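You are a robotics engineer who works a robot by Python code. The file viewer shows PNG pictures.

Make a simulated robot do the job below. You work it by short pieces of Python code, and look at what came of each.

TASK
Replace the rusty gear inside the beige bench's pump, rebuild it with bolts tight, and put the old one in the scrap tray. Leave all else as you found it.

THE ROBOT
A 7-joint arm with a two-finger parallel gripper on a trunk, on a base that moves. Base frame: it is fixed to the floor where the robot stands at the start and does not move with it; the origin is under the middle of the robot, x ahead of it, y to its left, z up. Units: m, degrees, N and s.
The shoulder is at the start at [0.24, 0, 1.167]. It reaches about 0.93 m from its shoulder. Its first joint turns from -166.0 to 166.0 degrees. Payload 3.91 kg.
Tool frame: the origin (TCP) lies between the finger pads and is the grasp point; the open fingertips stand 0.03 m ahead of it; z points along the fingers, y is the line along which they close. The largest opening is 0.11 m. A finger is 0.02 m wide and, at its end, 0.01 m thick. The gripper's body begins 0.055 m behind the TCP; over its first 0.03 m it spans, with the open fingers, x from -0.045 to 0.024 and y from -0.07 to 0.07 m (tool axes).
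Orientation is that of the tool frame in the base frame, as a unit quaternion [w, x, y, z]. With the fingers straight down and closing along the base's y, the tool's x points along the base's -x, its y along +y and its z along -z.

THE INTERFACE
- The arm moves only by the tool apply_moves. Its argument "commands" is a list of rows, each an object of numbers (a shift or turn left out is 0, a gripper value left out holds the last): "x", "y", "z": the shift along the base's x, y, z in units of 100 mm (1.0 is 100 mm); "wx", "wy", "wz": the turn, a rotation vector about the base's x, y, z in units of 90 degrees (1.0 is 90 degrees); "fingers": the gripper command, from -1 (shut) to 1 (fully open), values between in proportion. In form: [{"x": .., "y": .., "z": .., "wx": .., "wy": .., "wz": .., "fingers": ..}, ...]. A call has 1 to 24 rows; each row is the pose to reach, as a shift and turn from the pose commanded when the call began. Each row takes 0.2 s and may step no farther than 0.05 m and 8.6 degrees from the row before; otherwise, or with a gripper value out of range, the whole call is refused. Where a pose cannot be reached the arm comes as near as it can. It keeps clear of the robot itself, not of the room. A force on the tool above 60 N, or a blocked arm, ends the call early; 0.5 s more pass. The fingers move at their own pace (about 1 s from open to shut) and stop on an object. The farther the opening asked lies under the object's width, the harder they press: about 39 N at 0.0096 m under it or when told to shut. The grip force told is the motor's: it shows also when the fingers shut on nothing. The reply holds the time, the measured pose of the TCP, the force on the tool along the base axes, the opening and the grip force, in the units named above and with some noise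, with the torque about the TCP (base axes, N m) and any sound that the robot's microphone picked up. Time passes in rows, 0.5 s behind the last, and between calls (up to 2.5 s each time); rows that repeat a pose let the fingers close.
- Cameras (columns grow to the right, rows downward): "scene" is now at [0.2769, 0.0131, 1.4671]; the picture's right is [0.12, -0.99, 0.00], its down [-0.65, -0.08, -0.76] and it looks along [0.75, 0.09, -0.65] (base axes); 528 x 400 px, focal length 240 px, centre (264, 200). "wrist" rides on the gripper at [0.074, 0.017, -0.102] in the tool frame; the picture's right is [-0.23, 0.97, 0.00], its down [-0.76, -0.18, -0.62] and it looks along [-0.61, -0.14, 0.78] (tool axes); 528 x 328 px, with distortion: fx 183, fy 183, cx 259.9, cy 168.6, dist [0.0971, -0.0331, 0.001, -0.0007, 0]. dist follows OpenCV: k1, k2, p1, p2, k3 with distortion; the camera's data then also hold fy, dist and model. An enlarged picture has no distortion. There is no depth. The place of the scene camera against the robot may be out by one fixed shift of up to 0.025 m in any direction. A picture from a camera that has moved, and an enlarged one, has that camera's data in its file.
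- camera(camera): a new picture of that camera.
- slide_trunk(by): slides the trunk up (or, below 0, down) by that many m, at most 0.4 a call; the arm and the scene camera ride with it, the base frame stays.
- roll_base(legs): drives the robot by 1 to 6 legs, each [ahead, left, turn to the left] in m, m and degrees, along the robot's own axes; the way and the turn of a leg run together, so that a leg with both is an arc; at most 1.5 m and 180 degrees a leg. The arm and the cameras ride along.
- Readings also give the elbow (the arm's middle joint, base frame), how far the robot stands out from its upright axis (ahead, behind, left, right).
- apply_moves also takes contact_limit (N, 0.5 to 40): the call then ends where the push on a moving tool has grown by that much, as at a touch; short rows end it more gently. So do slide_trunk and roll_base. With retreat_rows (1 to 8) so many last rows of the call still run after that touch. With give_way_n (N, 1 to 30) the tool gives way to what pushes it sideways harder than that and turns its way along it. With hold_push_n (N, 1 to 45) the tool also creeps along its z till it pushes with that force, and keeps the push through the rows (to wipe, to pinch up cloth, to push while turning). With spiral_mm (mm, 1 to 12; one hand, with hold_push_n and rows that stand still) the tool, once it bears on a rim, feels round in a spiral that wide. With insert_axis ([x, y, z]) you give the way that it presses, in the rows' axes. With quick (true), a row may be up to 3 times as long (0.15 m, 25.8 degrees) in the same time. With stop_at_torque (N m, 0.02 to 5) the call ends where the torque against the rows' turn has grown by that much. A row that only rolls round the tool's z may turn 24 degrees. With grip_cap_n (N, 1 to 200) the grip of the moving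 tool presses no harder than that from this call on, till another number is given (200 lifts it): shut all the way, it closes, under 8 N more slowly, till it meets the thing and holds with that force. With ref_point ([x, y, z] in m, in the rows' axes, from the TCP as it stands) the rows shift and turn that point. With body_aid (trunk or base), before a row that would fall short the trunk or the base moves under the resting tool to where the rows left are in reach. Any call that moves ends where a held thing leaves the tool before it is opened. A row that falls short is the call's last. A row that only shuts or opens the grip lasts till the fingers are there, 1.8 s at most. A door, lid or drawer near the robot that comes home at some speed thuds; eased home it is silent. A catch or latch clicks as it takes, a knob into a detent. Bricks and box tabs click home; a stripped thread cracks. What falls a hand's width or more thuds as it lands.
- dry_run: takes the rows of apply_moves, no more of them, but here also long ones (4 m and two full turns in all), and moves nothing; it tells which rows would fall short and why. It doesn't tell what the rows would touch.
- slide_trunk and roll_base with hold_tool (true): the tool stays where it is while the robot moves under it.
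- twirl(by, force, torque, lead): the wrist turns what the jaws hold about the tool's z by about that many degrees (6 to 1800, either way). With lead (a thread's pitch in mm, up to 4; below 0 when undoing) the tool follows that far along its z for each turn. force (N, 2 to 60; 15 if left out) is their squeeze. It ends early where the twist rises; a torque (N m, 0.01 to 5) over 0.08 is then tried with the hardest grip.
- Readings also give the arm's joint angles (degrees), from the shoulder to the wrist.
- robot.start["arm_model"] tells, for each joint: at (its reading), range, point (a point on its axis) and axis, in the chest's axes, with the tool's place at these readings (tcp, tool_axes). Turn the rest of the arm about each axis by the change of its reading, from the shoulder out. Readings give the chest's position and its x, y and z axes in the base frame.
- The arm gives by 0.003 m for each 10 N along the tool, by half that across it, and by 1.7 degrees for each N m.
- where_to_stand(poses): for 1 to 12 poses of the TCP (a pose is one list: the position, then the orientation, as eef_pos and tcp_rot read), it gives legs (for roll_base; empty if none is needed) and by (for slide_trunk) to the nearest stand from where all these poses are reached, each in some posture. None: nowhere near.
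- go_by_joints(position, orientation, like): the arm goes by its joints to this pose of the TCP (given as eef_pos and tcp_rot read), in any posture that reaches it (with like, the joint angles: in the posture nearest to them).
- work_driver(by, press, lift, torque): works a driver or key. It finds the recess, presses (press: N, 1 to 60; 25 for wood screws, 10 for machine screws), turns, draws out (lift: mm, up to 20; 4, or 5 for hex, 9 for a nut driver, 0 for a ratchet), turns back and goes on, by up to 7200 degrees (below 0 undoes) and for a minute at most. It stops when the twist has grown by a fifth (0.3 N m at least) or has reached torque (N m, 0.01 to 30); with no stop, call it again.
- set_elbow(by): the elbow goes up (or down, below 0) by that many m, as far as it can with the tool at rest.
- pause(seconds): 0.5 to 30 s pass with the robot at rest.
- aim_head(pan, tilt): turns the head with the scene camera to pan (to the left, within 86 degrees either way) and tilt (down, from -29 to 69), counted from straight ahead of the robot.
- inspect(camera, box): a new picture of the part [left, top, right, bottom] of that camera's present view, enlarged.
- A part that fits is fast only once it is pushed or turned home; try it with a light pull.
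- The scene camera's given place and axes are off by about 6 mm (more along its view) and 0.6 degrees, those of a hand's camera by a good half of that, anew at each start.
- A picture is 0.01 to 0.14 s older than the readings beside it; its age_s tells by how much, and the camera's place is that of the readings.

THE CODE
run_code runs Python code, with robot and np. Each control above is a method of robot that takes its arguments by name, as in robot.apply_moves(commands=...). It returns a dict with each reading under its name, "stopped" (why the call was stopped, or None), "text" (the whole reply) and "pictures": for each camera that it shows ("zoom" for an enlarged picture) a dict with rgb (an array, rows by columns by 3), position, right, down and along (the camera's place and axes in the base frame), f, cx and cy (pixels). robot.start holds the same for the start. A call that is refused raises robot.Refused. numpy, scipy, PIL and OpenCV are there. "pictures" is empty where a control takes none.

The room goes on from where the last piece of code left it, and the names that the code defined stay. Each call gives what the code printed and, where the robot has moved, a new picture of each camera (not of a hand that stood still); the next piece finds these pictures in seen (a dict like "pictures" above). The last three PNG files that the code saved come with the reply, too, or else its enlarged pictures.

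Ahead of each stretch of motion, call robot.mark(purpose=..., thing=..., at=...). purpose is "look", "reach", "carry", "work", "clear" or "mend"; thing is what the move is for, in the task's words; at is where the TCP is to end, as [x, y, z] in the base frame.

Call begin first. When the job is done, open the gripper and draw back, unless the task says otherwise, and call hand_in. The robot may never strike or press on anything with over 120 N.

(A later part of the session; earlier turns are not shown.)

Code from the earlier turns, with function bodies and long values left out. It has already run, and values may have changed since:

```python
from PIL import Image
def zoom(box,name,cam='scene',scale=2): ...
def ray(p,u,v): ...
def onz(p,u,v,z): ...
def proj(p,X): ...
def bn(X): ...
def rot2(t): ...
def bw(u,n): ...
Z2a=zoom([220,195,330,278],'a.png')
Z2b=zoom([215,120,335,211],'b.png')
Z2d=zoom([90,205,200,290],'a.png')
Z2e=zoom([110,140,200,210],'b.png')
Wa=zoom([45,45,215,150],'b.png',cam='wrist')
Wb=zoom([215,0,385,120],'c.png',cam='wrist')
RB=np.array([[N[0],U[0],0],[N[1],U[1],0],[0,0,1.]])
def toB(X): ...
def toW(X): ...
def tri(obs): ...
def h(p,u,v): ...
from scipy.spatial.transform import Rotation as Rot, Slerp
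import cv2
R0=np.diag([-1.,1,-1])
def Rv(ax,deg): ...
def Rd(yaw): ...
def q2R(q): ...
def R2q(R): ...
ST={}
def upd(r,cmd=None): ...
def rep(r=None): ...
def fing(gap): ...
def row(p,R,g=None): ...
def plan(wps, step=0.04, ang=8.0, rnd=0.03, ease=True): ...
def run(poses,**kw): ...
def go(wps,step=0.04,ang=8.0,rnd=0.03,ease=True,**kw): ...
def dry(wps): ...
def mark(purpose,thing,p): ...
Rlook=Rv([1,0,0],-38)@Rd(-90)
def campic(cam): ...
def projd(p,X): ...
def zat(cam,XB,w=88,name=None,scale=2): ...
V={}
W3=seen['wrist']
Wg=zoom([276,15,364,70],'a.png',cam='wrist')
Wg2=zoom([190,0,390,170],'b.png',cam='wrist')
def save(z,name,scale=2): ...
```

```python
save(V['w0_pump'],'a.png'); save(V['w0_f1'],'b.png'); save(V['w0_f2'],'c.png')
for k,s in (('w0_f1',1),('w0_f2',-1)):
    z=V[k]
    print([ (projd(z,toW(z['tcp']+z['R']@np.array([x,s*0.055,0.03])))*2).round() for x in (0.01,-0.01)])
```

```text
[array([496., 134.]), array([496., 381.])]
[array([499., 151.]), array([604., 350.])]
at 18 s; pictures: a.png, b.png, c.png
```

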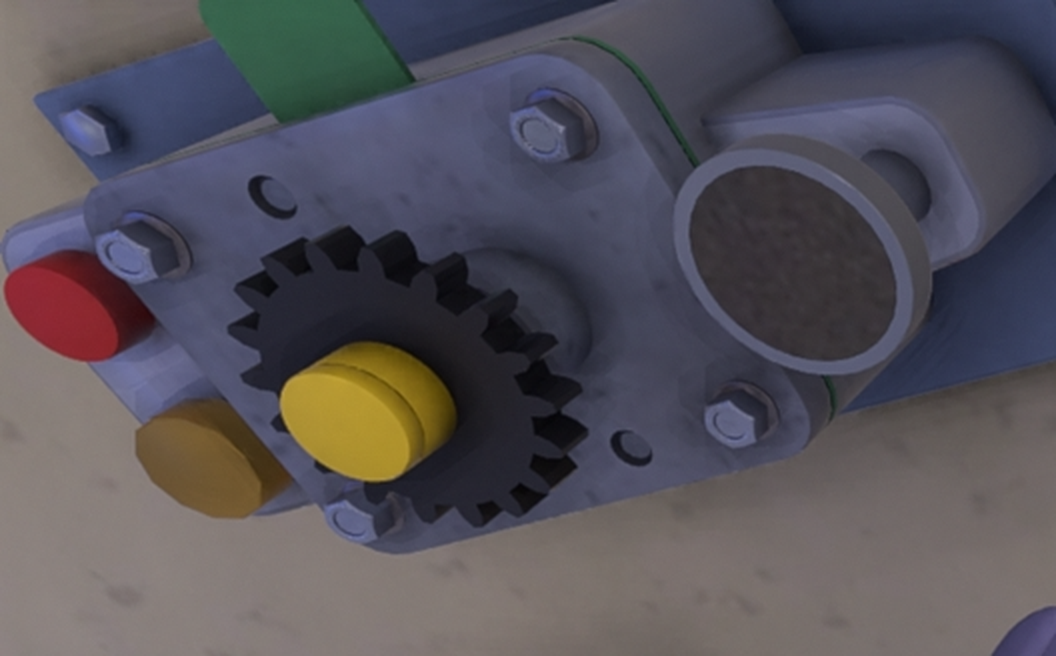

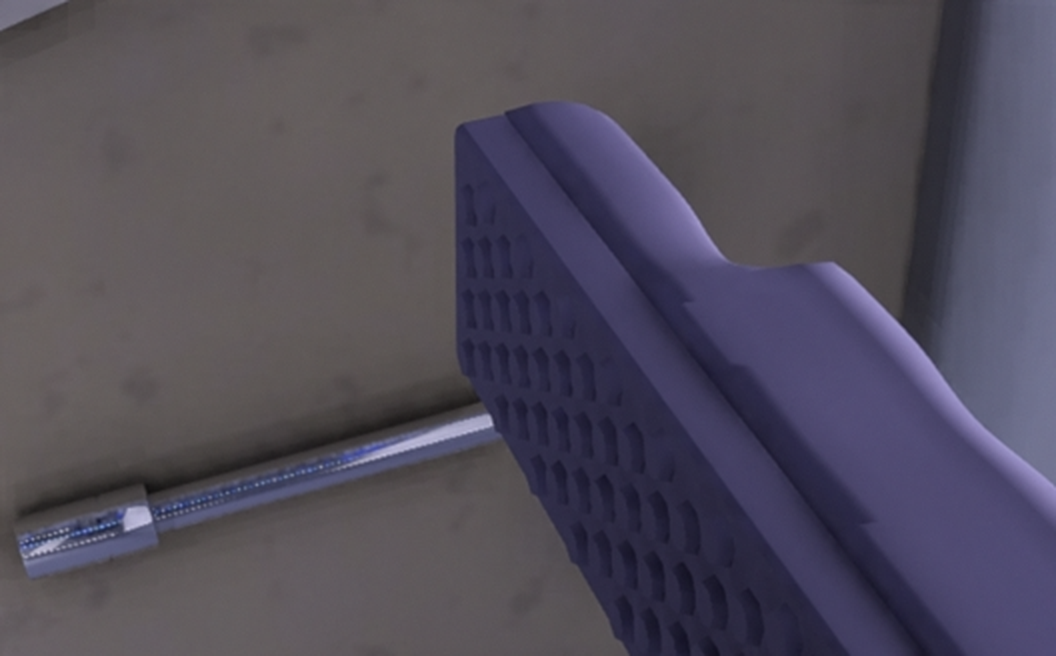

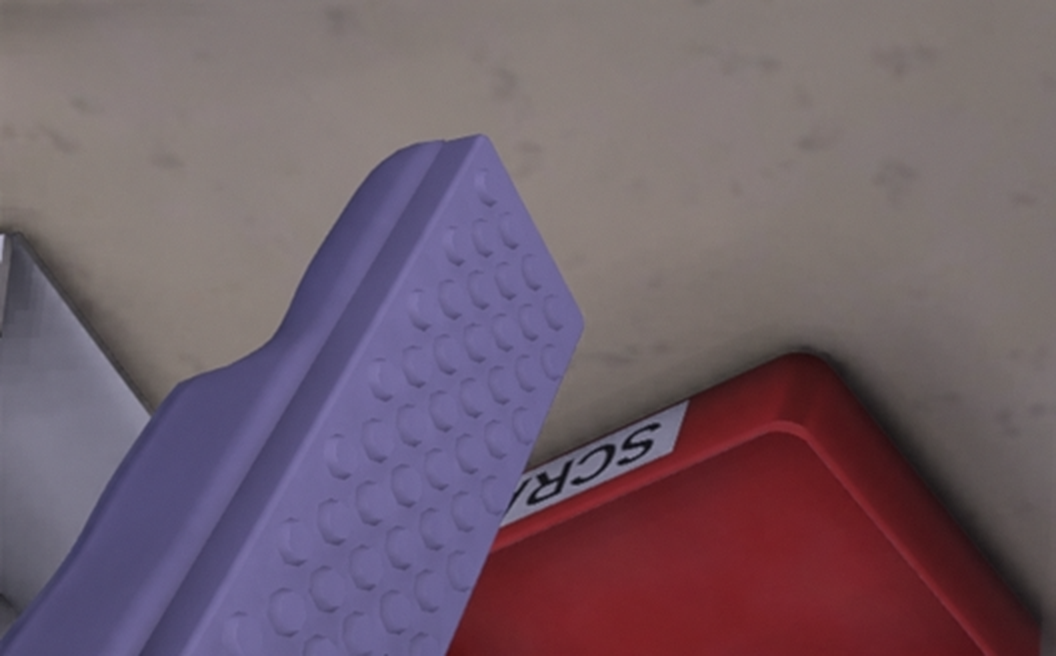

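```python
from scipy.optimize import least_squares
def camB(z):
    return toB(z['position']), RB.T@np.array([z['right'],z['down'],z['along']]).T
def orth(M): u,s,vt=np.linalg.svd(M); return u@vt
CAL=dict(wrist=np.zeros(6),scene=np.zeros(6))
def camc(z,cal=None):
    c=(cal or CAL)[z['cam']]; o,M=camB(z); M=orth(M)
    o=o+(M@c[:3] if z['cam']=='wrist' else c[:3])
    return o,M@Rot.from_rotvec(c[3:]).as_matrix()
def pj(z,X,cal=None,s=2):
    o,M=camc(z,cal); x=(np.array(X,float)-o)@M
    return s*np.stack([z['cx']+z['f']*x[...,0]/x[...,2],z['cy']+z['f']*x[...,1]/x[...,2]],-1)
def rayc(z,u,v,s=2):
    o,M=camc(z); d=M@np.array([(u/s-z['cx'])/z['f'],(v/s-z['cy'])/z['f'],1]); return o,d/np.linalg.norm(d)
def at(z,u,v,h,s=2):
    o,d=rayc(z,u,v,s); return o+d*(h-o[2])/d[2]
def tric(obs):
    A=np.zeros((3,3)); b=np.zeros(3); rs=[]
    for z,u,v in obs:
        o,d=rayc(z,u,v); M=np.eye(3)-np.outer(d,d); A+=M; b+=M@o; rs.append((o,M))
    X=np.linalg.solve(A,b)
    return X,[round(float(np.linalg.norm(M@(X-o)))*1000,1) for o,M in rs]
for z in (Z2a,Z2d,Z2e,Z2b): z['cam']='scene'
for z in (Wa,Wb,Wg,Wg2): z['cam']='wrist'
OBS=[]
def add(z,**pts):
    for k,(u,v) in pts.items(): OBS.append((z,k,u,v))
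add(V['s_pump'],cap=(505,238),FL=(356,470),FR=(790,467),BL=(360,237),BR=(766,234),strainer=(160,316),red=(962,472),brass=(941,324),baseFL=(105,693),baseFR=(1029,684),dowF=(651,495))
add(V['w0_pump'],cap=(346,422),FL=(536,133),FR=(126,255),BL=(728,420),BR=(350,520),strainer=(793,263),red=(61,312),brass=(198,466),baseFR=(83,131),dowF=(272,196),dowB=(631,447))
add(V['w1_pump'],cap=(498,464),FL=(286,247),BL=(493,175),BR=(765,456),FR=(594,508),dowB=(602,252),red=(713,536),brass=(809,507),baseBR=(924,390))
add(Wa,baseFL=(757,80),baseBL=(903,392))
add(Z2d,big=(820,349),m4=(667,390),m3=(552,411),m2=(435,432),m1=(317,452),g1=(411,279),g2=(603,246),s4=(657,536),s3=(537,558),s2=(415,580),cFR=(907,591),cBR=(906,113),cBL=(238,222))
add(Wb,big=(288,390),m4=(397,317),m3=(487,270),m2=(582,221),m1=(682,170),g1=(661,369),g2=(508,440),s4=(343,167),s3=(440,113),s2=(541,56),cFR=(108,173),cBR=(318,616),cBL=(837,388))
TOBS=[(V['w0_f1'],(1,1),456,123),(V['w0_f1'],(-1,1),458,365),(V['w0_f2'],(1,-1),485,133),(V['w0_f2'],(-1,-1),586,324),
 (V['s_fing0'],(1,1),219,456),(V['s_fing0'],(-1,1),263,381),(V['s_fing0'],(1,-1),803,459),(V['s_fing1'],(1,1),615,282),(V['s_fing1'],(-1,1),684,216),(V['s_fing1'],(-1,-1),604,490)]
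LEVEL=[['FL','FR','BL','BR'],['dowF','dowB'],['baseFL','baseFR','baseBL','baseBR'],['big','m4','m3','m2','m1','g1','g2','s4','s3','s2','cFR','cBR','cBL']]
PT={}
def bundle(verbose=True):
    names=sorted({k for _,k,_,_ in OBS})
    X0=[]
    for k in names:
        ob=[(z,u,v) for z,kk,u,v in OBS if kk==k]
        X0.append(PT[k] if k in PT else (tric(ob)[0] if len(ob)>1 else at(*ob[0],0.85)))
    views=[]; 
    for z,*_ in OBS+TOBS:
        key=(z['cam'],)+tuple(np.round(z['position'],4))
        if key not in views: views.append(key)
    vi=lambda z:views.index((z['cam'],)+tuple(np.round(z['position'],4)))
    pre=[(camB(z)[0],orth(camB(z)[1]),vi(z)) for z,*_ in OBS+TOBS]
    def f(x,ret=False):
        cal=dict(wrist=x[:6],scene=x[6:12]); tip=x[12:14]; dv=x[14:14+6*len(views)].reshape(-1,6); X=x[14+6*len(views):].reshape(-1,3); res=[]; e=[]
        Rc={k:Rot.from_rotvec(c[3:]).as_matrix() for k,c in cal.items()}; Rw=Rot.from_rotvec(dv[:,3:]).as_matrix()
        for i,(z,k,u,v) in enumerate(OBS+TOBS):
            o,M,j=pre[i]; c=cal[z['cam']]; o=o+(M@c[:3] if z['cam']=='wrist' else c[:3]); M=M@Rc[z['cam']]
            if isinstance(k,str): P=X[names.index(k)]; o=o+dv[j,:3]; M=Rw[j]@M; sg=0.00015
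            else:
                P=z['tcp']+z['R']@np.array([k[0]*tip[0],k[1]*z.get('gap',0.11)/2,tip[1]]); sg=0.0003 if z['cam']=='wrist' else 0.0006
            y=(P-o)@M; d=np.array([y[0]/y[2]-(u/2-z['cx'])/z['f'],y[1]/y[2]-(v/2-z['cy'])/z['f']])*y[2]
            sg=np.hypot(sg,0.5*y[2]/z['f']); res+=list(d/sg); e.append(d*1000)
        for g in LEVEL:
            zz=np.array([X[names.index(k)][2] for k in g if k in names]); res+=list((zz-zz.mean())/0.0001)
        res+=list(x[:3]/0.003)+list(x[3:6]/0.006)+list(x[6:9]/0.015)+list(x[9:12]/0.01)+[(tip[0]-0.01)/0.0005,(tip[1]-0.03)/0.001]
        res+=list(dv[:,:3].ravel()/0.0002)+list(dv[:,3:].ravel()/0.0007)
        return e if ret else np.array(res)
    x0=np.r_[CAL['wrist'],CAL['scene'],0.01,0.03,np.zeros(6*len(views)),np.array(X0).ravel()]
    s=least_squares(f,x0,x_scale=0.001,loss='soft_l1',f_scale=2,max_nfev=30)
    x=s.x; CAL['wrist']=x[:6].copy(); CAL['scene']=x[6:12].copy()
    for k,X in zip(names,x[14+6*len(views):].reshape(-1,3)): PT[k]=X.copy()
    sd=np.sqrt(np.diag(np.linalg.pinv(s.jac.T@s.jac)))
    print('cost',s.cost,'wrist mm',x[:3]*1e3,'deg',np.degrees(x[3:6]),'sd',sd[:3]*1e3,'\nscene',x[6:9]*1e3,np.degrees(x[9:12]),'tip',x[12:14])
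    e=f(x,True); print('worst',sorted([(round(float(np.linalg.norm(d)),2),str(o[1]),o[0]['cam']) for d,o in zip(e,OBS+TOBS)])[::-1][:8])
    if verbose:
        for k,sv in zip(names,sd[14+6*len(views):].reshape(-1,3)): print(k,PT[k],(sv*1e3).round(1))
bundle()
```

```text
cost 30.107739157368442 wrist mm [ 3.0981  2.7353 -3.565 ] deg [ 0.0204 -0.3227 -0.1564] sd [0.3937 0.683  0.8161] 
scene [  5.8611  -1.3035 -14.9851] [-0.3995 -0.0923 -0.104 ] tip [0.0097 0.0288]
worst [(1.41, '(-1, -1)', 'scene'), (1.05, '(1, -1)', 'scene'), (0.81, 'brass', 'wrist'), (0.67, 'FR', 'wrist'), (0.65, 'cap', 'wrist'), (0.45, 'brass', 'scene'), (0.44, 'red', 'wrist'), (0.43, 'cBR', 'wrist')]
BL [0.1829 0.561  0.9143] [0.4 0.6 1.6]
BR [0.1844 0.4635 0.9143] [0.6 0.9 1.6]
FL [0.1216 0.5601 0.9143] [0.5 0.6 1.6]
FR [0.1228 0.4627 0.9143] [0.6 0.8 1.6]
baseBL [0.2017 0.6238 0.8366] [0.6 0.7 1.9]
baseBR [0.204  0.3995 0.8366] [0.8 1.3 1.9]
baseFL [0.1022 0.6235 0.8366] [0.6 0.5 1.9]
baseFR [0.1046 0.3978 0.8366] [0.8 1.1 1.9]
big [0.1634 0.7766 0.8412] [0.6 0.5 2. ]
brass [0.17   0.4204 0.8957] [0.6 1.  1.8]
cBL [0.2063 0.9617 0.8412] [0.9 0.9 2. ]
cBR [0.2452 0.7681 0.8412] [0.8 0.6 2. ]
cFR [0.0906 0.7369 0.8412] [0.6 0.5 2. ]
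cap [0.1526 0.5272 0.9622] [0.5 0.7 1.5]
dowB [0.1857 0.5301 0.9058] [0.5 0.7 1.6]
dowF [0.1204 0.4935 0.9058] [0.6 0.8 1.6]
g1 [0.1865 0.9029 0.8412] [0.8 0.8 2. ]
g2 [0.1975 0.8491 0.8412] [0.8 0.6 2. ]
m1 [0.1312 0.9109 0.8412] [0.7 0.8 2. ]
m2 [0.1373 0.8797 0.8412] [0.7 0.7 2. ]
m3 [0.1437 0.8485 0.8412] [0.7 0.6 2. ]
m4 [0.1502 0.8175 0.8412] [0.7 0.6 2. ]
red [0.1318 0.4197 0.8951] [0.7 1.  1.8]
s2 [0.0936 0.871  0.8412] [0.7 0.7 2. ]
s3 [0.0999 0.8398 0.8412] [0.7 0.6 2. ]
s4 [0.1061 0.8086 0.8412] [0.6 0.5 2. ]
strainer [0.1517 0.6052 0.9312] [0.4 0.5 1.6]
at 18 s; pictures: none, as the robot has not moved
```

```python
zt=0.826
z=Z2e
for n,(u,v,hh) in dict(hnear=(287,732,zt+.008),hfar=(373,428,zt+.008),hl=(296,570,zt+.008),hr=(360,584,zt+.008),sh0=(352,565,zt+.008),sh1=(718,543,zt+.008),s_top=(790,509,zt+.008),s_bot=(792,567,zt+.008),s_end=(843,532,zt+.008),sht=(600,533,zt+.008),shb=(601,567,zt+.008)).items(): print(n,at(z,u,v,hh))
def width(z,p1,p2,X):
    o,M=camc(z); d=(np.array(X)-o); a=rayc(z,*p1)[1]; b=rayc(z,*p2)[1]; return np.linalg.norm(d)*np.arccos(a@b)
print('socket dia',width(z,(790,509),(792,567),[0.36,0.81,0.834]),width(V['w0_f1'],(146,485),(160,543),[0.37,0.83,0.834]))
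print('shaft dia',width(z,(600,533),(601,567),[0.36,0.87,0.834]),'handle',width(z,(296,570),(360,584),[0.36,0.95,0.834]))
print('big hole',np.linalg.norm(at(Wb,264,390,0.8412)-at(Wb,312,390,0.8412)),'m4',np.linalg.norm(at(Wb,378,317,0.8412)-at(Wb,416,317,0.8412)),'s4',np.linalg.norm(at(Wb,332,167,0.8412)-at(Wb,355,167,0.8412)))
print('socket tri',tric([(Z2e,718,541),(V['w0_f1'],153,514)]))
z=V['s_pump']
print('cap dia',width(z,(454,240),(556,240),PT['cap']),'sprocket',width(z,(375,278),(635,278),PT['cap']-[0,0,.018]))
print('gear',at(Wg,553,425,0.88),at(Wg,535,350,0.856),at(Wg,520,245,zt))
zs=zat('scene',[0.37,0.83,0.835],60,'a.png')
zs2=zat('scene',[0.14,0.535,0.93],60,'b.png')
```

```text
hnear [0.2987 0.9394 0.834 ]
hfar [0.4109 0.9508 0.834 ]
hl [0.3561 0.9556 0.834 ]
hr [0.3509 0.9359 0.834 ]
sh0 [0.3579 0.9403 0.834 ]
sh1 [0.3661 0.8382 0.834 ]
s_top [0.379  0.8204 0.834 ]
s_bot [0.3571 0.8151 0.834 ]
s_end [0.3702 0.8033 0.834 ]
sht [0.3699 0.873  0.834 ]
shb [0.3571 0.8694 0.834 ]
socket dia 0.016453236750388598 0.014883226139687771
shaft dia 0.009669860690737818 handle 0.01656927832532757
big hole 0.016679859111209967 m4 0.012696047272044743 s4 0.0071390264179749694
socket tri (array([0.3674, 0.8388, 0.8332]), [0.1, 0.1])
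cap dia 0.022260944987346234 sprocket 0.058139074889271426
gear [0.5519 0.3577 0.88  ] [0.5538 0.3528 0.856 ] [0.5572 0.3502 0.826 ]
at 18 s; pictures: a.png, b.png
```

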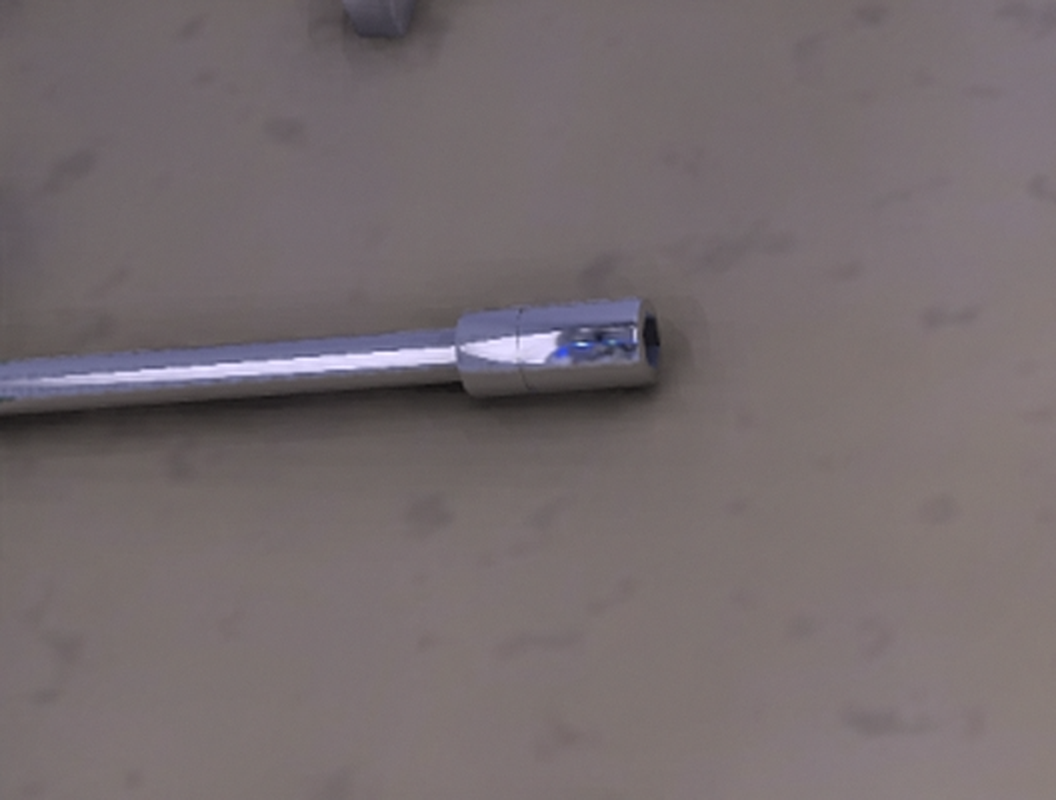

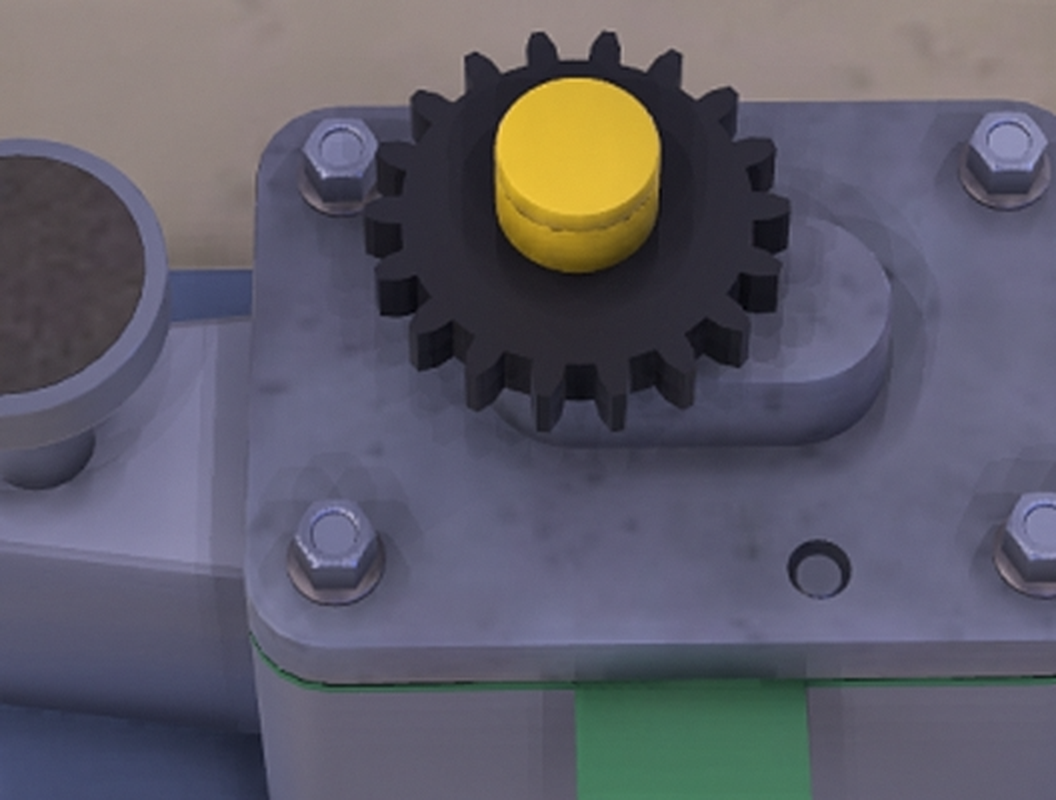

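```python
c=PT['cap']
mark('reach','yellow cap on the pump shaft',[c[0],c[1],0.979])
r=go([([c[0]+0.01,c[1]+0.005,1.08],Rd(0),0.045),([c[0],c[1],1.025],None,0.045)],rnd=0.04)
V['w2_a']=zat('wrist',[0.1526,0.5272,0.93],170,'a.png')
V['w2_b']=zat('wrist',[0.135,0.46,0.91],150,'b.png')
V['w2_c']=zat('wrist',[0.135,0.59,0.91],170,'c.png')
```

```text
t 21.8 p [0.1507 0.5287 1.0242] yaw -0.1 zaxis [-0.002 -0.001 -1.   ] F [-0.3  0.6 -0.9] T [-0.01 -0.02  0.02] gap 0.045 0.0
   q [-68.5, 103.6, 83.6, 136.1, -104.1, -84.5, -67.7] elbow [-0.016  0.848  1.255] trunk [-0.682, 0.0] stopped: None
   >> joints allow a turn about the tool's z of: [240.0, -110.0]
at 22 s; pictures: scene, wrist, a.png, b.png, c.png
```

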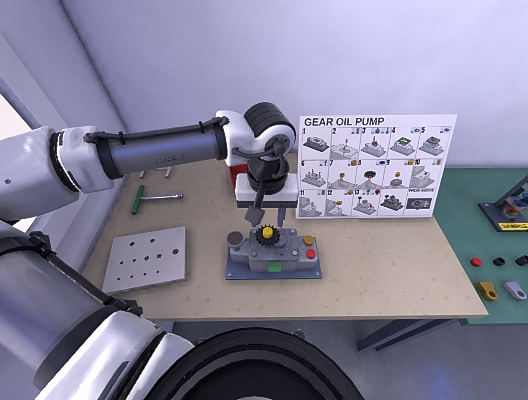

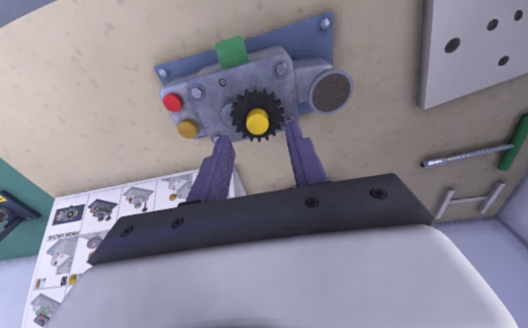

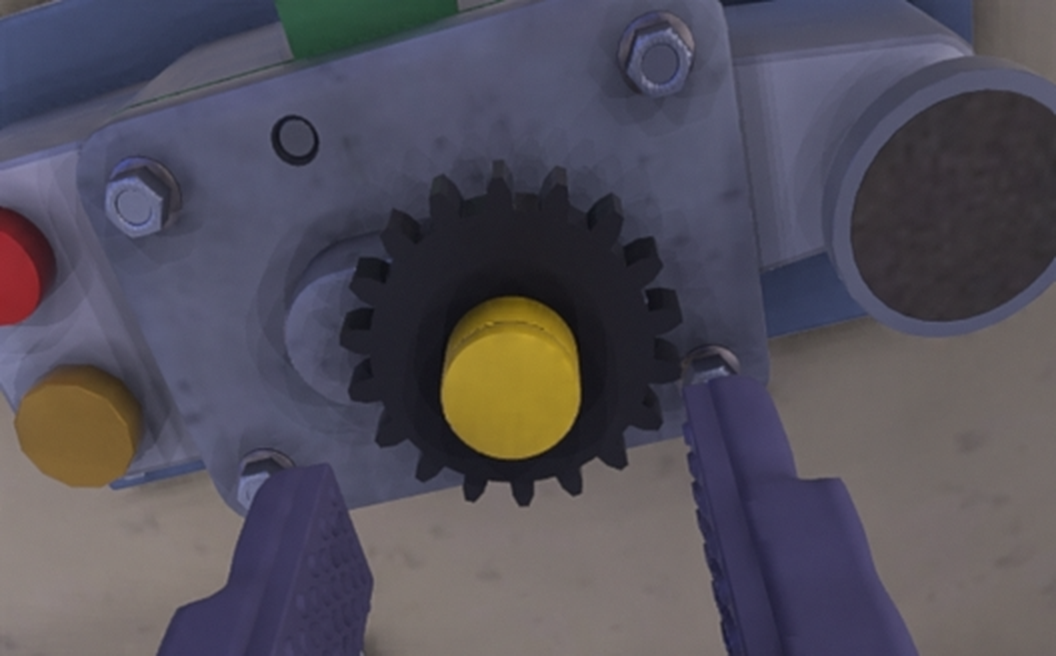

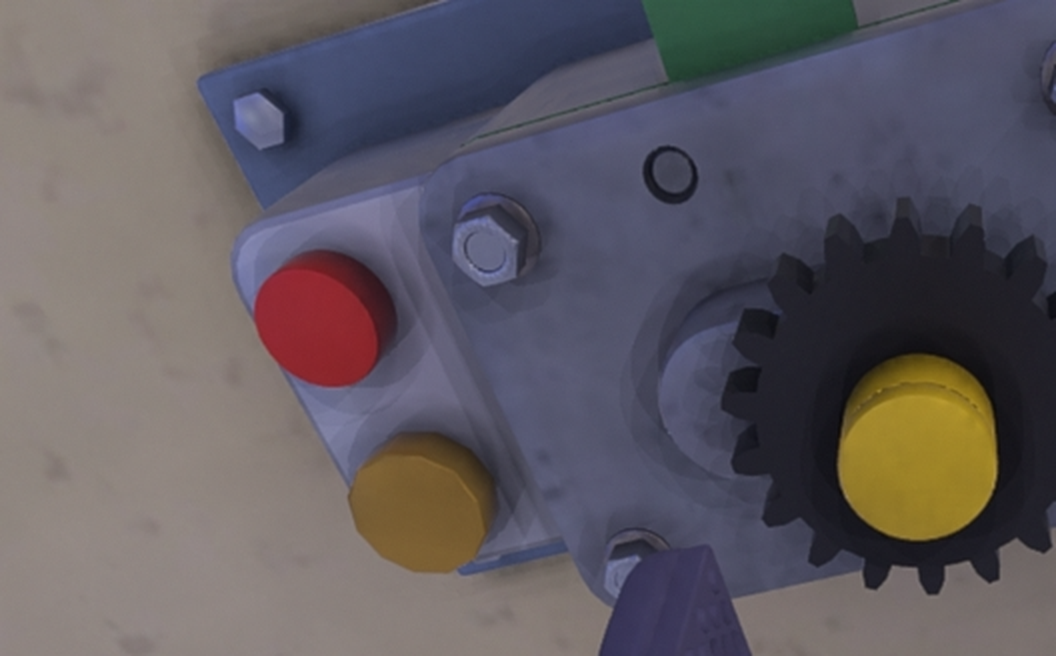

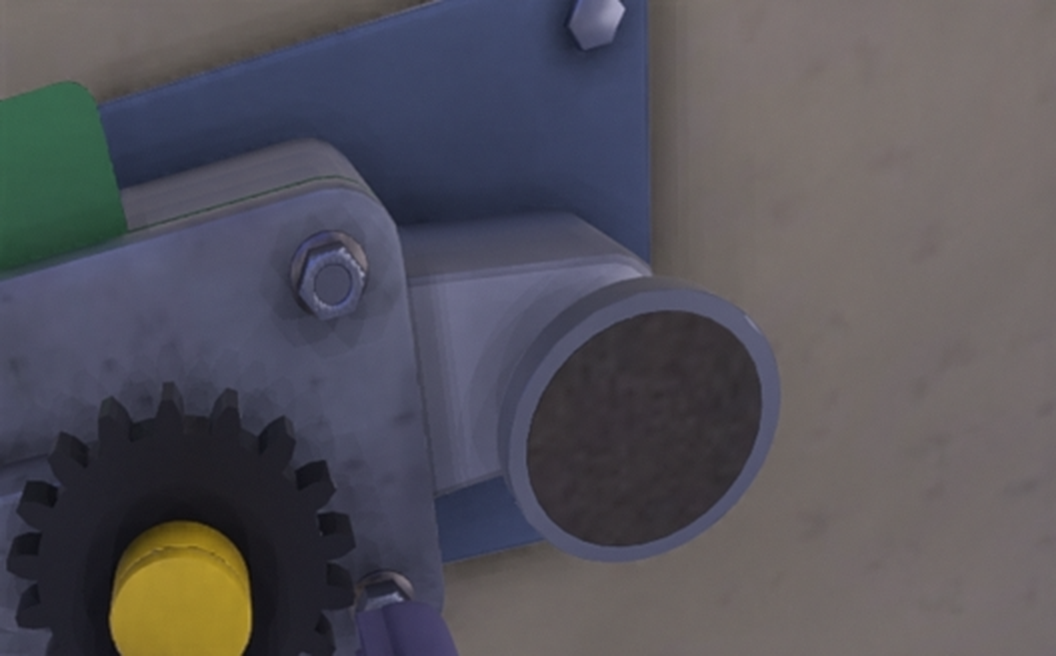

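```python
from scipy.ndimage import map_coordinates, gaussian_filter
from scipy.optimize import minimize
def circ(z,c,r,hh,arc=(0,360),rng=0.0008,fixr=False,sig=0.8):
    im=gaussian_filter(z['rgb'].astype(float),(sig,sig,0))
    th=np.radians(np.linspace(arc[0],arc[1],72,endpoint=False)); e=np.stack([np.cos(th),np.sin(th),0*th],1)
    c=np.array([c[0],c[1],hh])
    for it in range(3):
        ds=np.linspace(-rng,rng,33)
        X=c+e[:,None,:]*(r+ds)[None,:,None]; uv=pj(z,X,s=1)-0.5
        pr=np.stack([map_coordinates(im[...,k],[uv[...,1],uv[...,0]],order=3,mode='nearest') for k in range(3)],-1)
        g=np.linalg.norm(np.gradient(pr,axis=1),axis=-1); j=g.argmax(1); w=np.sqrt(g.max(1)/g.max())
        Pp=(c+e*(r+ds[j])[:,None])[:,:2]
        s=least_squares(lambda x:np.r_[w*(np.linalg.norm(Pp-x[:2],axis=1)-x[2]),(x[2]-r)*(100 if fixr else 0)],[c[0],c[1],r],loss='cauchy',f_scale=0.0001,x_scale=0.001)
        c[:2]=s.x[:2]; r=s.x[2]; rng=max(rng*0.7,0.0004)
    return c,r,float(np.median(np.abs(s.fun)))
def rect(z,c,hh,half,n=800,grid=0.005):
    # plan view: up = +n, left = +u
    g=np.linspace(half,-half,n); nn,uu=np.meshgrid(c[0]+g,c[1]+g,indexing='ij')
    uv=pj(z,np.stack([nn,uu,np.full_like(nn,hh)],-1),s=1)-0.5
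    im=cv2.remap(z['rgb'],uv[...,0].astype(np.float32),uv[...,1].astype(np.float32),cv2.INTER_CUBIC)
    return im
def over(z,name,circles=(),pts=(),gain=1.0):
    im=cv2.resize(np.clip(z['rgb']*gain,0,255).astype(np.uint8),None,fx=2,fy=2,interpolation=cv2.INTER_CUBIC)
    th=np.linspace(0,2*np.pi,48,endpoint=False)
    for c,r in circles:
        for u,v in pj(z,np.array(c)+r*np.stack([np.cos(th),np.sin(th),0*th],1))-0.5: cv2.circle(im,(int(u*16),int(v*16)),14,(0,255,0),-1,cv2.LINE_AA,4)
    for p in pts:
        u,v=pj(z,p)-0.5; cv2.drawMarker(im,(int(round(u)),int(round(v))),(255,0,255),cv2.MARKER_CROSS,14,1)
    Image.fromarray(im).save(name)
def refine(z,k,uv,r,**kw):
    c,rr,e=circ(z,at(z,*uv,PT[k][2]),r,PT[k][2],**kw); return tuple(pj(z,c)),c,rr,e
add(V['w2_a'],cap=(511,396),FL=(659,63),FR=(133,204),dowF=(295,140))
add(V['w2_b'],FR=(486,251),red=(318,324),brass=(416,511),baseFR=(257,120),dowF=(670,174))
add(V['w2_c'],FL=(332,285),strainer=(644,428),baseFL=(595,22))
RAD=dict(cap=0.0107,red=0.0105,strainer=0.0185,dowF=0.0042,dowB=0.0042,FL=0.0031,FR=0.0031,BL=0.0031,BR=0.0031)
for i,(z,k,u,v) in enumerate(OBS):
    if k in RAD:
        uv,c,rr,e=refine(z,k,(u,v),RAD[k],rng=0.0007)
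        print(k,z['cam'],(u,v),np.round(uv,1),round(rr*1e3,2),round(e*1e3,3))
        if np.hypot(uv[0]-u,uv[1]-v)<5: OBS[i]=(z,k,*uv)
for k in ('w2_a',): V[k]['gap']=0.045
TOBS+= [(V['w2_a'],(1,-1),330,463),(V['w2_a'],(-1,-1),373,580),(V['w2_a'],(1,1),683,386)]
bundle()
for i in range(3): print(robot.camera(camera='wrist')['eef_pos'])
```

```text
cap scene (505, 238) [505.2 237.8] 10.8 0.043
FL scene (356, 470) [355.9 473.9] 3.31 0.046
FR scene (790, 467) [790.  470.8] 3.65 0.066
BL scene (360, 237) [360.9 239.7] 3.42 0.033
BR scene (766, 234) [767.1 236.7] 3.78 0.059
strainer scene (160, 316) [159.4 314.9] 18.93 0.025
red scene (962, 472) [963.  469.3] 10.69 0.039
dowF scene (651, 495) [651.9 495.8] 4.42 0.025
cap wrist (346, 422) [345.6 428.5] 10.8 0.028
FL wrist (536, 133) [541.4 134.1] 3.26 0.08
FR wrist (126, 255) [130.4 255.6] 3.86 0.087
BL wrist (728, 420) [730.7 419.4] 3.94 0.092
BR wrist (350, 520) [352.5 518.6] 4.01 0.075
strainer wrist (793, 263) [794.3 267. ] 18.93 0.044
red wrist (61, 312) [ 61.5 315.4] 10.66 0.019
dowF wrist (272, 196) [272.7 197.6] 4.37 0.023
dowB wrist (631, 447) [631.6 448.4] 4.36 0.024
cap wrist (498, 464) [499.3 469.4] 11.07 0.033
FL wrist (286, 247) [286.2 244.2] 3.7 0.104
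BL wrist (493, 175) [494.8 176.8] 3.5 0.092
BR wrist (765, 456) [767.  454.3] 3.58 0.073
FR wrist (594, 508) [594.8 505. ] 3.32 0.076
dowB wrist (602, 252) [602.7 253.6] 4.34 0.023
red wrist (713, 536) [714.3 538.2] 10.63 0.04
cap wrist (511, 396) [510.7 397.5] 10.85 0.064
FL wrist (659, 63) [660.6  63.3] 3.29 0.031
FR wrist (133, 204) [133.8 206.1] 3.55 0.062
dowF wrist (295, 140) [295.3 140.8] 4.35 0.025
FR wrist (486, 251) [485.7 250.3] 3.53 0.095
red wrist (318, 324) [316.3 329.9] 10.68 0.029
dowF wrist (670, 174) [670.7 175.4] 4.36 0.022
FL wrist (332, 285) [333.3 283.7] 3.29 0.041
strainer wrist (644, 428) [642.4 435.8] 18.81 0.023
cost 79.81064760612371 wrist mm [ 2.9292  2.6123 -3.8162] deg [ 0.0492 -0.2312 -0.1115] sd [0.293  0.5446 0.6598] 
scene [  6.3099  -0.9877 -13.7639] [-0.4916 -0.041  -0.1565] tip [0.0097 0.0285]
worst [(1.2, '(-1, -1)', 'scene'), (1.15, 'cap', 'wrist'), (1.08, 'strainer', 'wrist'), (1.08, '(1, 1)', 'wrist'), (1.05, '(1, -1)', 'wrist'), (1.0, '(-1, -1)', 'wrist'), (0.98, '(1, -1)', 'scene'), (0.97, 'brass', 'wrist')]
BL [0.1834 0.5602 0.9121] [0.4 0.3 0.9]
BR [0.185  0.4623 0.912 ] [0.4 0.4 0.9]
FL [0.1218 0.5595 0.9121] [0.3 0.3 0.9]
FR [0.1232 0.4616 0.912 ] [0.3 0.4 0.9]
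baseBL [0.2022 0.6233 0.8346] [0.6 0.6 1.1]
baseBR [0.2045 0.3982 0.8346] [0.7 0.9 1.1]
baseFL [0.1027 0.6227 0.8345] [0.4 0.4 1. ]
baseFR [0.105  0.3963 0.8346] [0.4 0.6 1.1]
big [0.1634 0.7769 0.8406] [0.7 0.4 1.5]
brass [0.1702 0.4192 0.894 ] [0.4 0.5 1.1]
cBL [0.2064 0.9623 0.8406] [0.9 0.7 1.5]
cBR [0.2454 0.7684 0.8406] [0.8 0.5 1.5]
cFR [0.0905 0.7371 0.8406] [0.6 0.4 1.5]
cap [0.153  0.5266 0.9616] [0.3 0.3 0.9]
dowB [0.1863 0.5293 0.9046] [0.4 0.4 1. ]
dowF [0.1209 0.4925 0.9045] [0.3 0.3 1. ]
g1 [0.1865 0.9033 0.8406] [0.8 0.6 1.5]
g2 [0.1975 0.8495 0.8406] [0.8 0.5 1.5]
m1 [0.1311 0.9114 0.8406] [0.7 0.6 1.5]
m2 [0.1373 0.8802 0.8406] [0.7 0.5 1.5]
m3 [0.1437 0.8489 0.8406] [0.7 0.5 1.5]
m4 [0.1503 0.8179 0.8406] [0.7 0.4 1.5]
red [0.1325 0.4187 0.8941] [0.4 0.5 1. ]
s2 [0.0935 0.8714 0.8406] [0.7 0.5 1.5]
s3 [0.0998 0.8402 0.8406] [0.7 0.5 1.5]
s4 [0.1061 0.8089 0.8406] [0.6 0.4 1.5]
strainer [0.152  0.6051 0.9306] [0.4 0.3 0.9]
Traceback (most recent call last):
  File "code23", line 45, in <module>
    for i in range(3): print(robot.camera(camera='wrist')['eef_pos'])
                             ~~~~~~~~~~~~~~~~~~~~~~~~~~~~^^^^^^^^^^^
KeyError: 'eef_pos'
at 22 s; pictures: none, as the robot has not moved
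```

```python
st=robot.start; w=st['pictures']['wrist']
Rt=q2R(st['tcp_rot']); MNT_p=Rt.T@(np.array(w['position'])-np.array(st['eef_pos'])); MNT_R=Rt.T@orth(np.array([w['right'],w['down'],w['along']]).T)
print(MNT_p,MNT_R)
def toolpose(z):
    o,M=camB(z); R=orth(M)@MNT_R.T; return o-R@MNT_p,R
for k in ('w0_f1','w1_pump','w2_a','w2_b','w2_c'):
    p,R=toolpose(V[k]); print(k,p,V[k]['tcp'],np.degrees(Rot.from_matrix(R@V[k]['R'].T).as_rotvec()))
for i in range(3): print(toolpose(campic('wrist'))[0])
print(robot.camera(camera='wrist')['text'])
```

```text
[ 0.0738  0.0184 -0.1025] [[-0.2279 -0.762  -0.6062]
 [ 0.9737 -0.1785 -0.1417]
 [-0.0003 -0.6225  0.7826]]
w0_f1 [0.1573 0.783  1.1397] [0.1581 0.785  1.1403] [-0.0187 -0.0183 -0.0225]
w1_pump [0.3964 0.6613 1.2201] [0.3983 0.6599 1.2197] [-0.0223 -0.0581  0.0074]
w2_a [0.1502 0.5266 1.0251] [0.1507 0.5287 1.0242] [-0.1934 -0.1305  0.0732]
w2_b [0.1502 0.5266 1.0251] [0.1507 0.5287 1.0242] [-0.1934 -0.1305  0.0732]
w2_c [0.1502 0.5266 1.0251] [0.1507 0.5287 1.0242] [-0.1934 -0.1305  0.0732]
[0.1502 0.5266 1.0251]
[0.1502 0.5266 1.0251]
[0.1502 0.5266 1.0251]
taken
at 22 s; pictures: none, as the robot has not moved
```

```python
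MNT_p=np.array([0.074,0.017,-0.102])
def upd(r,cmd=None):
    ST['r']=r; z=campic('wrist'); ST['p'],ST['R']=toolpose(z); ST['rp']=toB(r['eef_pos'])
    ST['cmd']=cmd
    ST['cp'],ST['cR']=ST['p'].copy(),ST['R'].copy()
    ST.setdefault('log',[]).append((ST['R'].T@(ST['rp']-ST['p']),np.degrees(Rot.from_matrix(ST['R'].T@RB.T@q2R(r['tcp_rot'])).as_rotvec())))
    if cmd is not None: print('   track err mm',((ST['p']-cmd[0])*1e3).round(1),'deg',np.degrees(Rot.from_matrix(ST['R']@cmd[1].T).as_rotvec()).round(2))
for k,z in V.items():
    if z['cam']=='wrist': z['tcp'],z['R']=toolpose(z)
for k,kk in (('s_fing0','w0_f1'),('s_fing1','w1_pump')): V[k]['tcp'],V[k]['R']=V[kk]['tcp'],V[kk]['R']
for i,(z,k,u,v) in enumerate(OBS):
    if k in ('cap','red','strainer'):
        uv,c,rr,e=refine(z,k,(u,v),dict(cap=0.01085,red=0.01067,strainer=0.0189)[k],rng=0.0012); OBS[i]=(z,k,*uv)
    if k=='brass':
        uv,c,rr,e=refine(z,k,(u,v),0.0128,rng=0.001); print(u,v,uv,rr,e); OBS[i]=(z,k,*uv)
upd(r); bundle(False)
for z,k,u,v in TOBS:
    print(z['cam'],k,(u,v),pj(z,z['tcp']+z['R']@np.array([k[0]*0.01,k[1]*z.get('gap',0.11)/2,0.03])).round())
for k in ('cap','FL','FR','BL','BR','dowF','dowB','big'): print(k,PT[k])
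```

```text
941 324 (np.float64(942.1086991769952), np.float64(327.19286340693833)) 0.012986941076101695 6.810719299635958e-05
198 466 (np.float64(199.01181159041766), np.float64(469.3124997898815)) 0.012899029116933813 9.541448720763519e-05
809 507 (np.float64(810.0143430212707), np.float64(510.50551698511606)) 0.013046664489707807 6.007454925753002e-05
416 511 (np.float64(417.01556484528726), np.float64(515.4976829532454)) 0.013012602351583009 0.00012455813320210775
cost 43.63782929719976 wrist mm [ 2.0001  1.7277 -3.3087] deg [-0.0021 -0.1779 -0.0908] sd [0.2944 0.483  0.5912] 
scene [  5.2635  -1.2798 -15.4206] [-0.3366 -0.0383 -0.2668] tip [0.0097 0.0298]
worst [(1.12, '(-1, -1)', 'scene'), (1.07, '(1, 1)', 'wrist'), (0.77, 'FL', 'wrist'), (0.75, '(-1, -1)', 'wrist'), (0.74, 'BL', 'wrist'), (0.73, '(1, 1)', 'scene'), (0.71, '(-1, 1)', 'scene'), (0.57, '(-1, 1)', 'wrist')]
wrist (1, 1) (456, 123) [449. 118.]
wrist (-1, 1) (458, 365) [452. 362.]
wrist (1, -1) (485, 133) [486. 129.]
wrist (-1, -1) (586, 324) [590. 326.]
scene (1, 1) (219, 456) [220. 457.]
scene (-1, 1) (263, 381) [266. 380.]
scene (1, -1) (803, 459) [801. 460.]
scene (1, 1) (615, 282) [611. 282.]
scene (-1, 1) (684, 216) [682. 216.]
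scene (-1, -1) (604, 490) [608. 484.]
wrist (1, -1) (330, 463) [332. 459.]
wrist (-1, -1) (373, 580) [379. 583.]
wrist (1, 1) (683, 386) [674. 385.]
cap [0.1529 0.526  0.9616]
FL [0.1216 0.559  0.9115]
FR [0.123  0.4611 0.9114]
BL [0.1831 0.5597 0.9115]
BR [0.1849 0.4618 0.9114]
dowF [0.1206 0.492  0.9039]
dowB [0.186  0.5288 0.9039]
big [0.1632 0.7761 0.8401]
at 22 s; pictures: none, as the robot has not moved
```

```python
def onn(z,u,v,n):
    o,d=rayc(z,u,v); return o+d*(n-o[0])/d[0]
c=PT['cap']
print('cap bottom',onn(zs2,578,272,c[0]-0.011),'sprocket root top/bottom',onn(zs2,580,364,c[0]-0.0245),onn(zs2,580,399,c[0]-0.0245))
print('boss front bottom',at(zs2,700,447,0.9039)); b=at(zs2,700,447,0.9039); print('boss top',onn(zs2,770,383,b[0]))
e=at(zs2,500,644,0.9039); print('cover edge',e,'cover bottom',onn(zs2,500,683,e[0]))
tz=0.9616-0.0115+0.03
mark('reach','yellow cap on the pump shaft',[c[0],c[1],tz])
r=go([([c[0],c[1],tz],Rd(0))],step=0.02)
r=run([(np.array([c[0],c[1],tz]),Rd(0),0.0)])
z=zat('wrist',[c[0],c[1],0.955],120,'a.png')
```

```text
cap bottom [0.1419 0.5264 0.949 ] sprocket root top/bottom [0.1284 0.5263 0.9484] [0.1284 0.5261 0.939 ]
boss front bottom [0.1401 0.5085 0.9039]
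boss top [0.1401 0.4995 0.9223]
cover edge [0.11   0.5367 0.9039] cover bottom [0.11   0.5367 0.8917]
   track err mm [ 0.2  2.  -0.7] deg [-0.02 -0.03 -0.1 ]
t 23.0 p [0.1531 0.5279 0.9794] yaw -0.1 zaxis [ 0.001 -0.    -1.   ] F [ 0.1 -0.2 -0.3] T [ 0.03 -0.01  0.  ] gap 0.045 0.1
   q [-66.8, 100.6, 91.6, 136.6, -96.2, -81.2, -69.2] elbow [-0.004  0.847  1.234] trunk [-0.682, 0.0] stopped: None
   >> joints allow a turn about the tool's z of: [240.0, -100.0]
   track err mm [ 1.1 -0.9 -0.1] deg [ 0.23 -0.05  0.14]
t 24.0 p [0.1541 0.525  0.98  ] yaw 0.1 zaxis [ 0.001  0.004 -1.   ] F [ 0.6  0.1 -0.4] T [ 0.01 -0.03  0.02] gap 0.0212 39.2
   q [-66.2, 100.8, 91.4, 136.5, -96.3, -81.5, -69.8] elbow [-0.001  0.847  1.236] trunk [-0.682, 0.0] stopped: None
   >> joints allow a turn about the tool's z of: [240.0, -100.0]
at 24 s; pictures: scene, wrist, a.png
```

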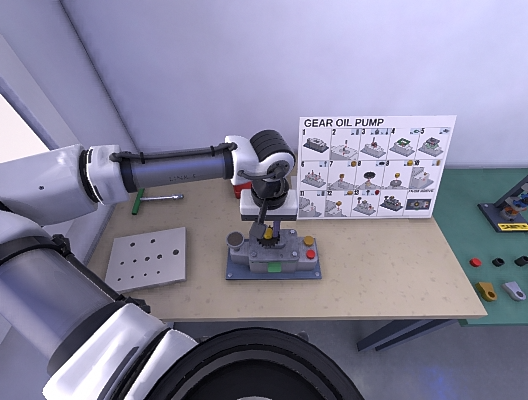

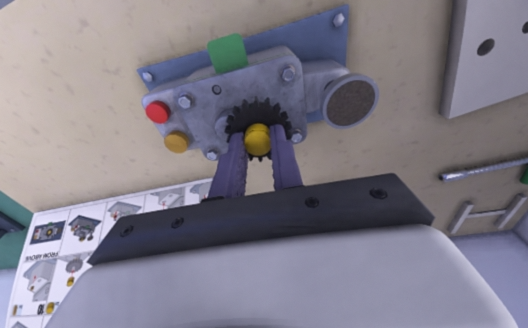

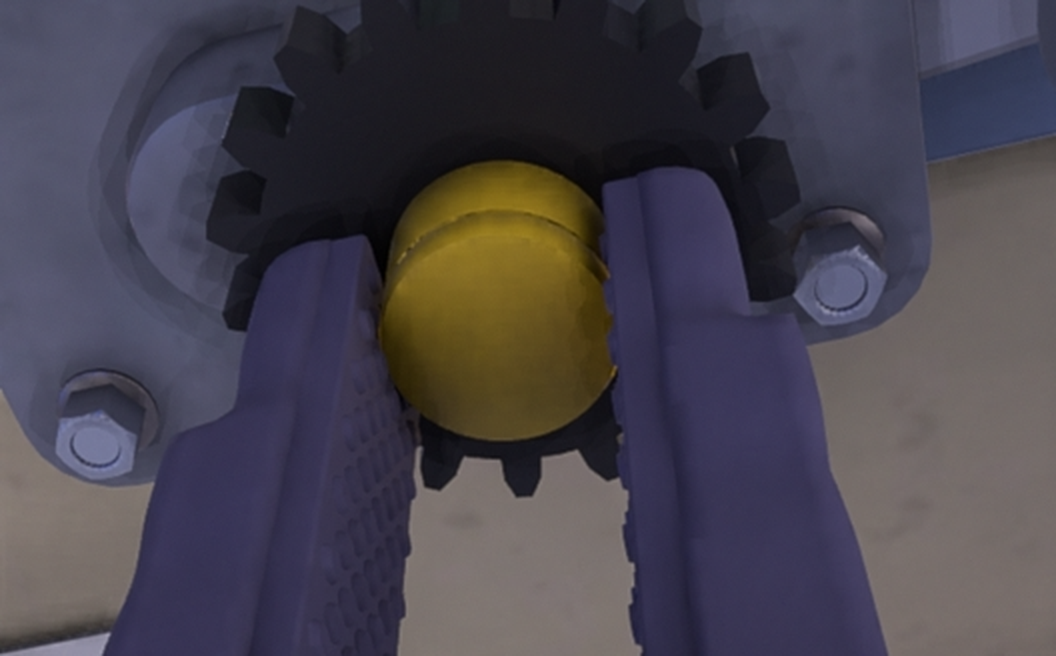

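```python
RADS=dict(cap=0.01085,red=0.01067,strainer=0.0189,brass=0.013,dowF=0.00436,dowB=0.00436)
def feat(keys,cam='wrist',w=88):
    out=[]
    for k in keys:
        z=zat(cam,PT[k],w if k!='strainer' else 110)
        c,rr,e=circ(z,PT[k],RADS[k],PT[k][2],rng=0.002); c,rr,e=circ(z,c,RADS[k],PT[k][2],rng=0.0006)
        out.append((z,k,*pj(z,c))); print(k,((c-PT[k])*1e3).round(2),round(rr*1e3,2),round(e*1e3,3))
    return out
o=feat(['cap','red','strainer','brass','dowF'])
V['w3_f']=zat('wrist',[0.122,0.51,0.91],150,'a.png')
print(ST['log'],ST['rp'])
print(robot.pause.__doc__)
```

```text
cap [-2.1  -0.63  0.  ] 11.52 0.109
red [-0.51  1.53  0.  ] 10.59 0.02
strainer [-0.75 -0.13  0.  ] 18.79 0.023
brass [-0.78  1.57  0.  ] 12.82 0.088
dowF [-0.44  0.87  0.  ] 4.38 0.003
[(array([-0.0003,  0.0007,  0.0014]), array([-0.1933,  0.1309,  0.0727])), (array([-0.0011, -0.0012, -0.0003]), array([0.0314, 0.1327, 0.0025])), (array([-0.0005,  0.    ,  0.0005]), array([-0.0793, -0.0417,  0.1413]))] [0.1545 0.5251 0.9795]
None
at 24 s; pictures: a.png
```

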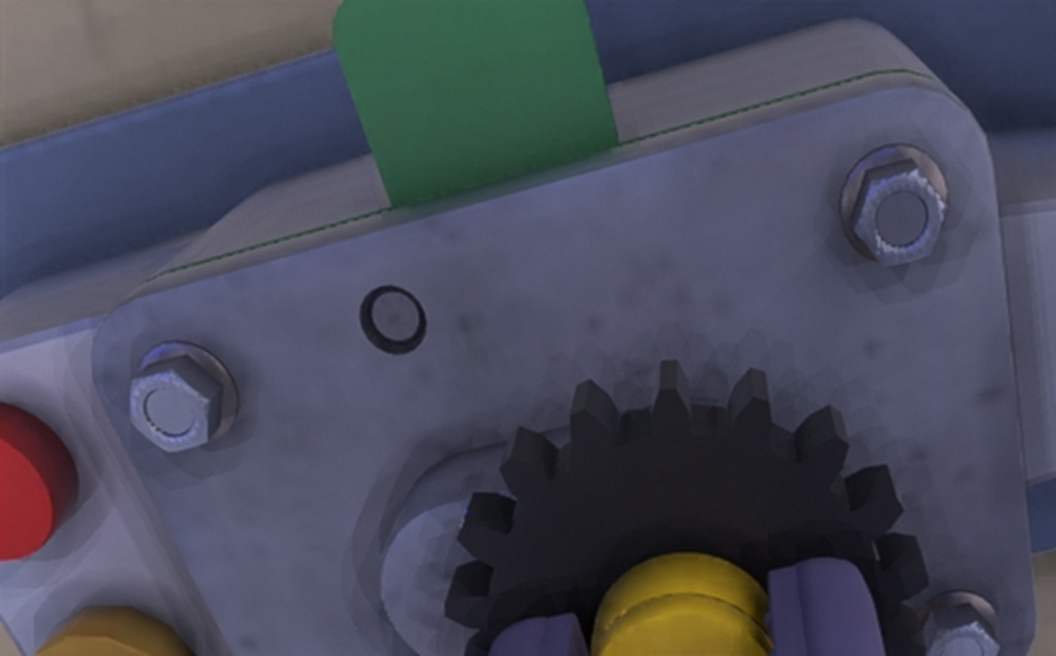

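```python
AM=robot.start['arm_model']
def fk(q,full=False):
    R=np.eye(3); t=np.zeros(3); pts=[]
    for i in range(7):
        a=np.array(AM['axis'][i]); p=np.array(AM['point'][i]); pts.append(R@p+t)
        Ri=Rv(a,q[i]-AM['at'][i]); t=R@(p-Ri@p)+t; R=R@Ri
    P=R@np.array(AM['tcp'])+t; RR=R@orth(np.array(AM['tool_axes']).T)
    return (P,RR,np.array(pts)) if full else (P,RR)
qs=[[-98.1,110.2,75.0,113.7,-114.5,-94.9,-19.3],[-50.9,96.6,63.1,58.3,-121.0,-106.3,68.0],[-68.5,103.6,83.6,136.1,-104.1,-84.5,-67.7],[-66.8,100.6,91.6,136.6,-96.2,-81.2,-69.2],[-66.2,100.8,91.4,136.5,-96.3,-81.5,-69.8]]
Cs=np.array([[0.1581,0.785,1.1403],[0.40,0.66,1.22],[0.1526,0.5272,1.025],[0.1553,0.5252,0.98],[0.1551,0.5233,0.9807]])
for q,C in zip(qs,Cs):
    P,R=fk(q); print(C-P,np.degrees(Rot.from_matrix(R@R0.T).as_rotvec()).round(2))
print(ST['r']['text'])
```

```text
[-0.2762  0.5366  1.1677] [ 0.07  0.09 -0.02]
[-0.2758  0.5352  1.1692] [-29.99 -29.96 -86.29]
[-0.2758  0.5352  1.1669] [-0.11  0.04  0.01]
[-0.2761  0.5345  1.1709] [-0.03  0.    0.03]
[-0.2769  0.5348  1.17  ] [ 0.32 -0.08  0.11]
clock: 24.0
eef_pos: [1.1753, -0.1453, 0.9795]
tcp_rot: [0.002, 0.471, 0.882, 0.002]
force: [0.4, -0.4, -0.4]
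ft_torque: [-0.02, -0.02, 0.02]
finger_gap: 0.0212
finger_force: 39.2
joint angles: [-66.2, 100.8, 91.4, 136.5, -96.3, -81.5, -69.8]
elbow: [1.3557, 0.1631, 1.2358]
joints allow a turn about the tool's z of: [240.0, -100.0]
trunk travel left (down, up): [-0.682, 0.0]
robot x, y, heading: [0.8687, 0.3344, -56.6]
stands out: [0.619, 0.34, 0.377, 0.34]
chest position: [0.9446, 0.2204, 1.1692]
chest axes: [[0.5544, -0.8323, 0.0], [0.8323, 0.5544, 0.0], [0.0, 0.0, 1.0]]
head pan, tilt: [0.0, 50.0]
at 24 s; pictures: none, as the robot has not moved
```

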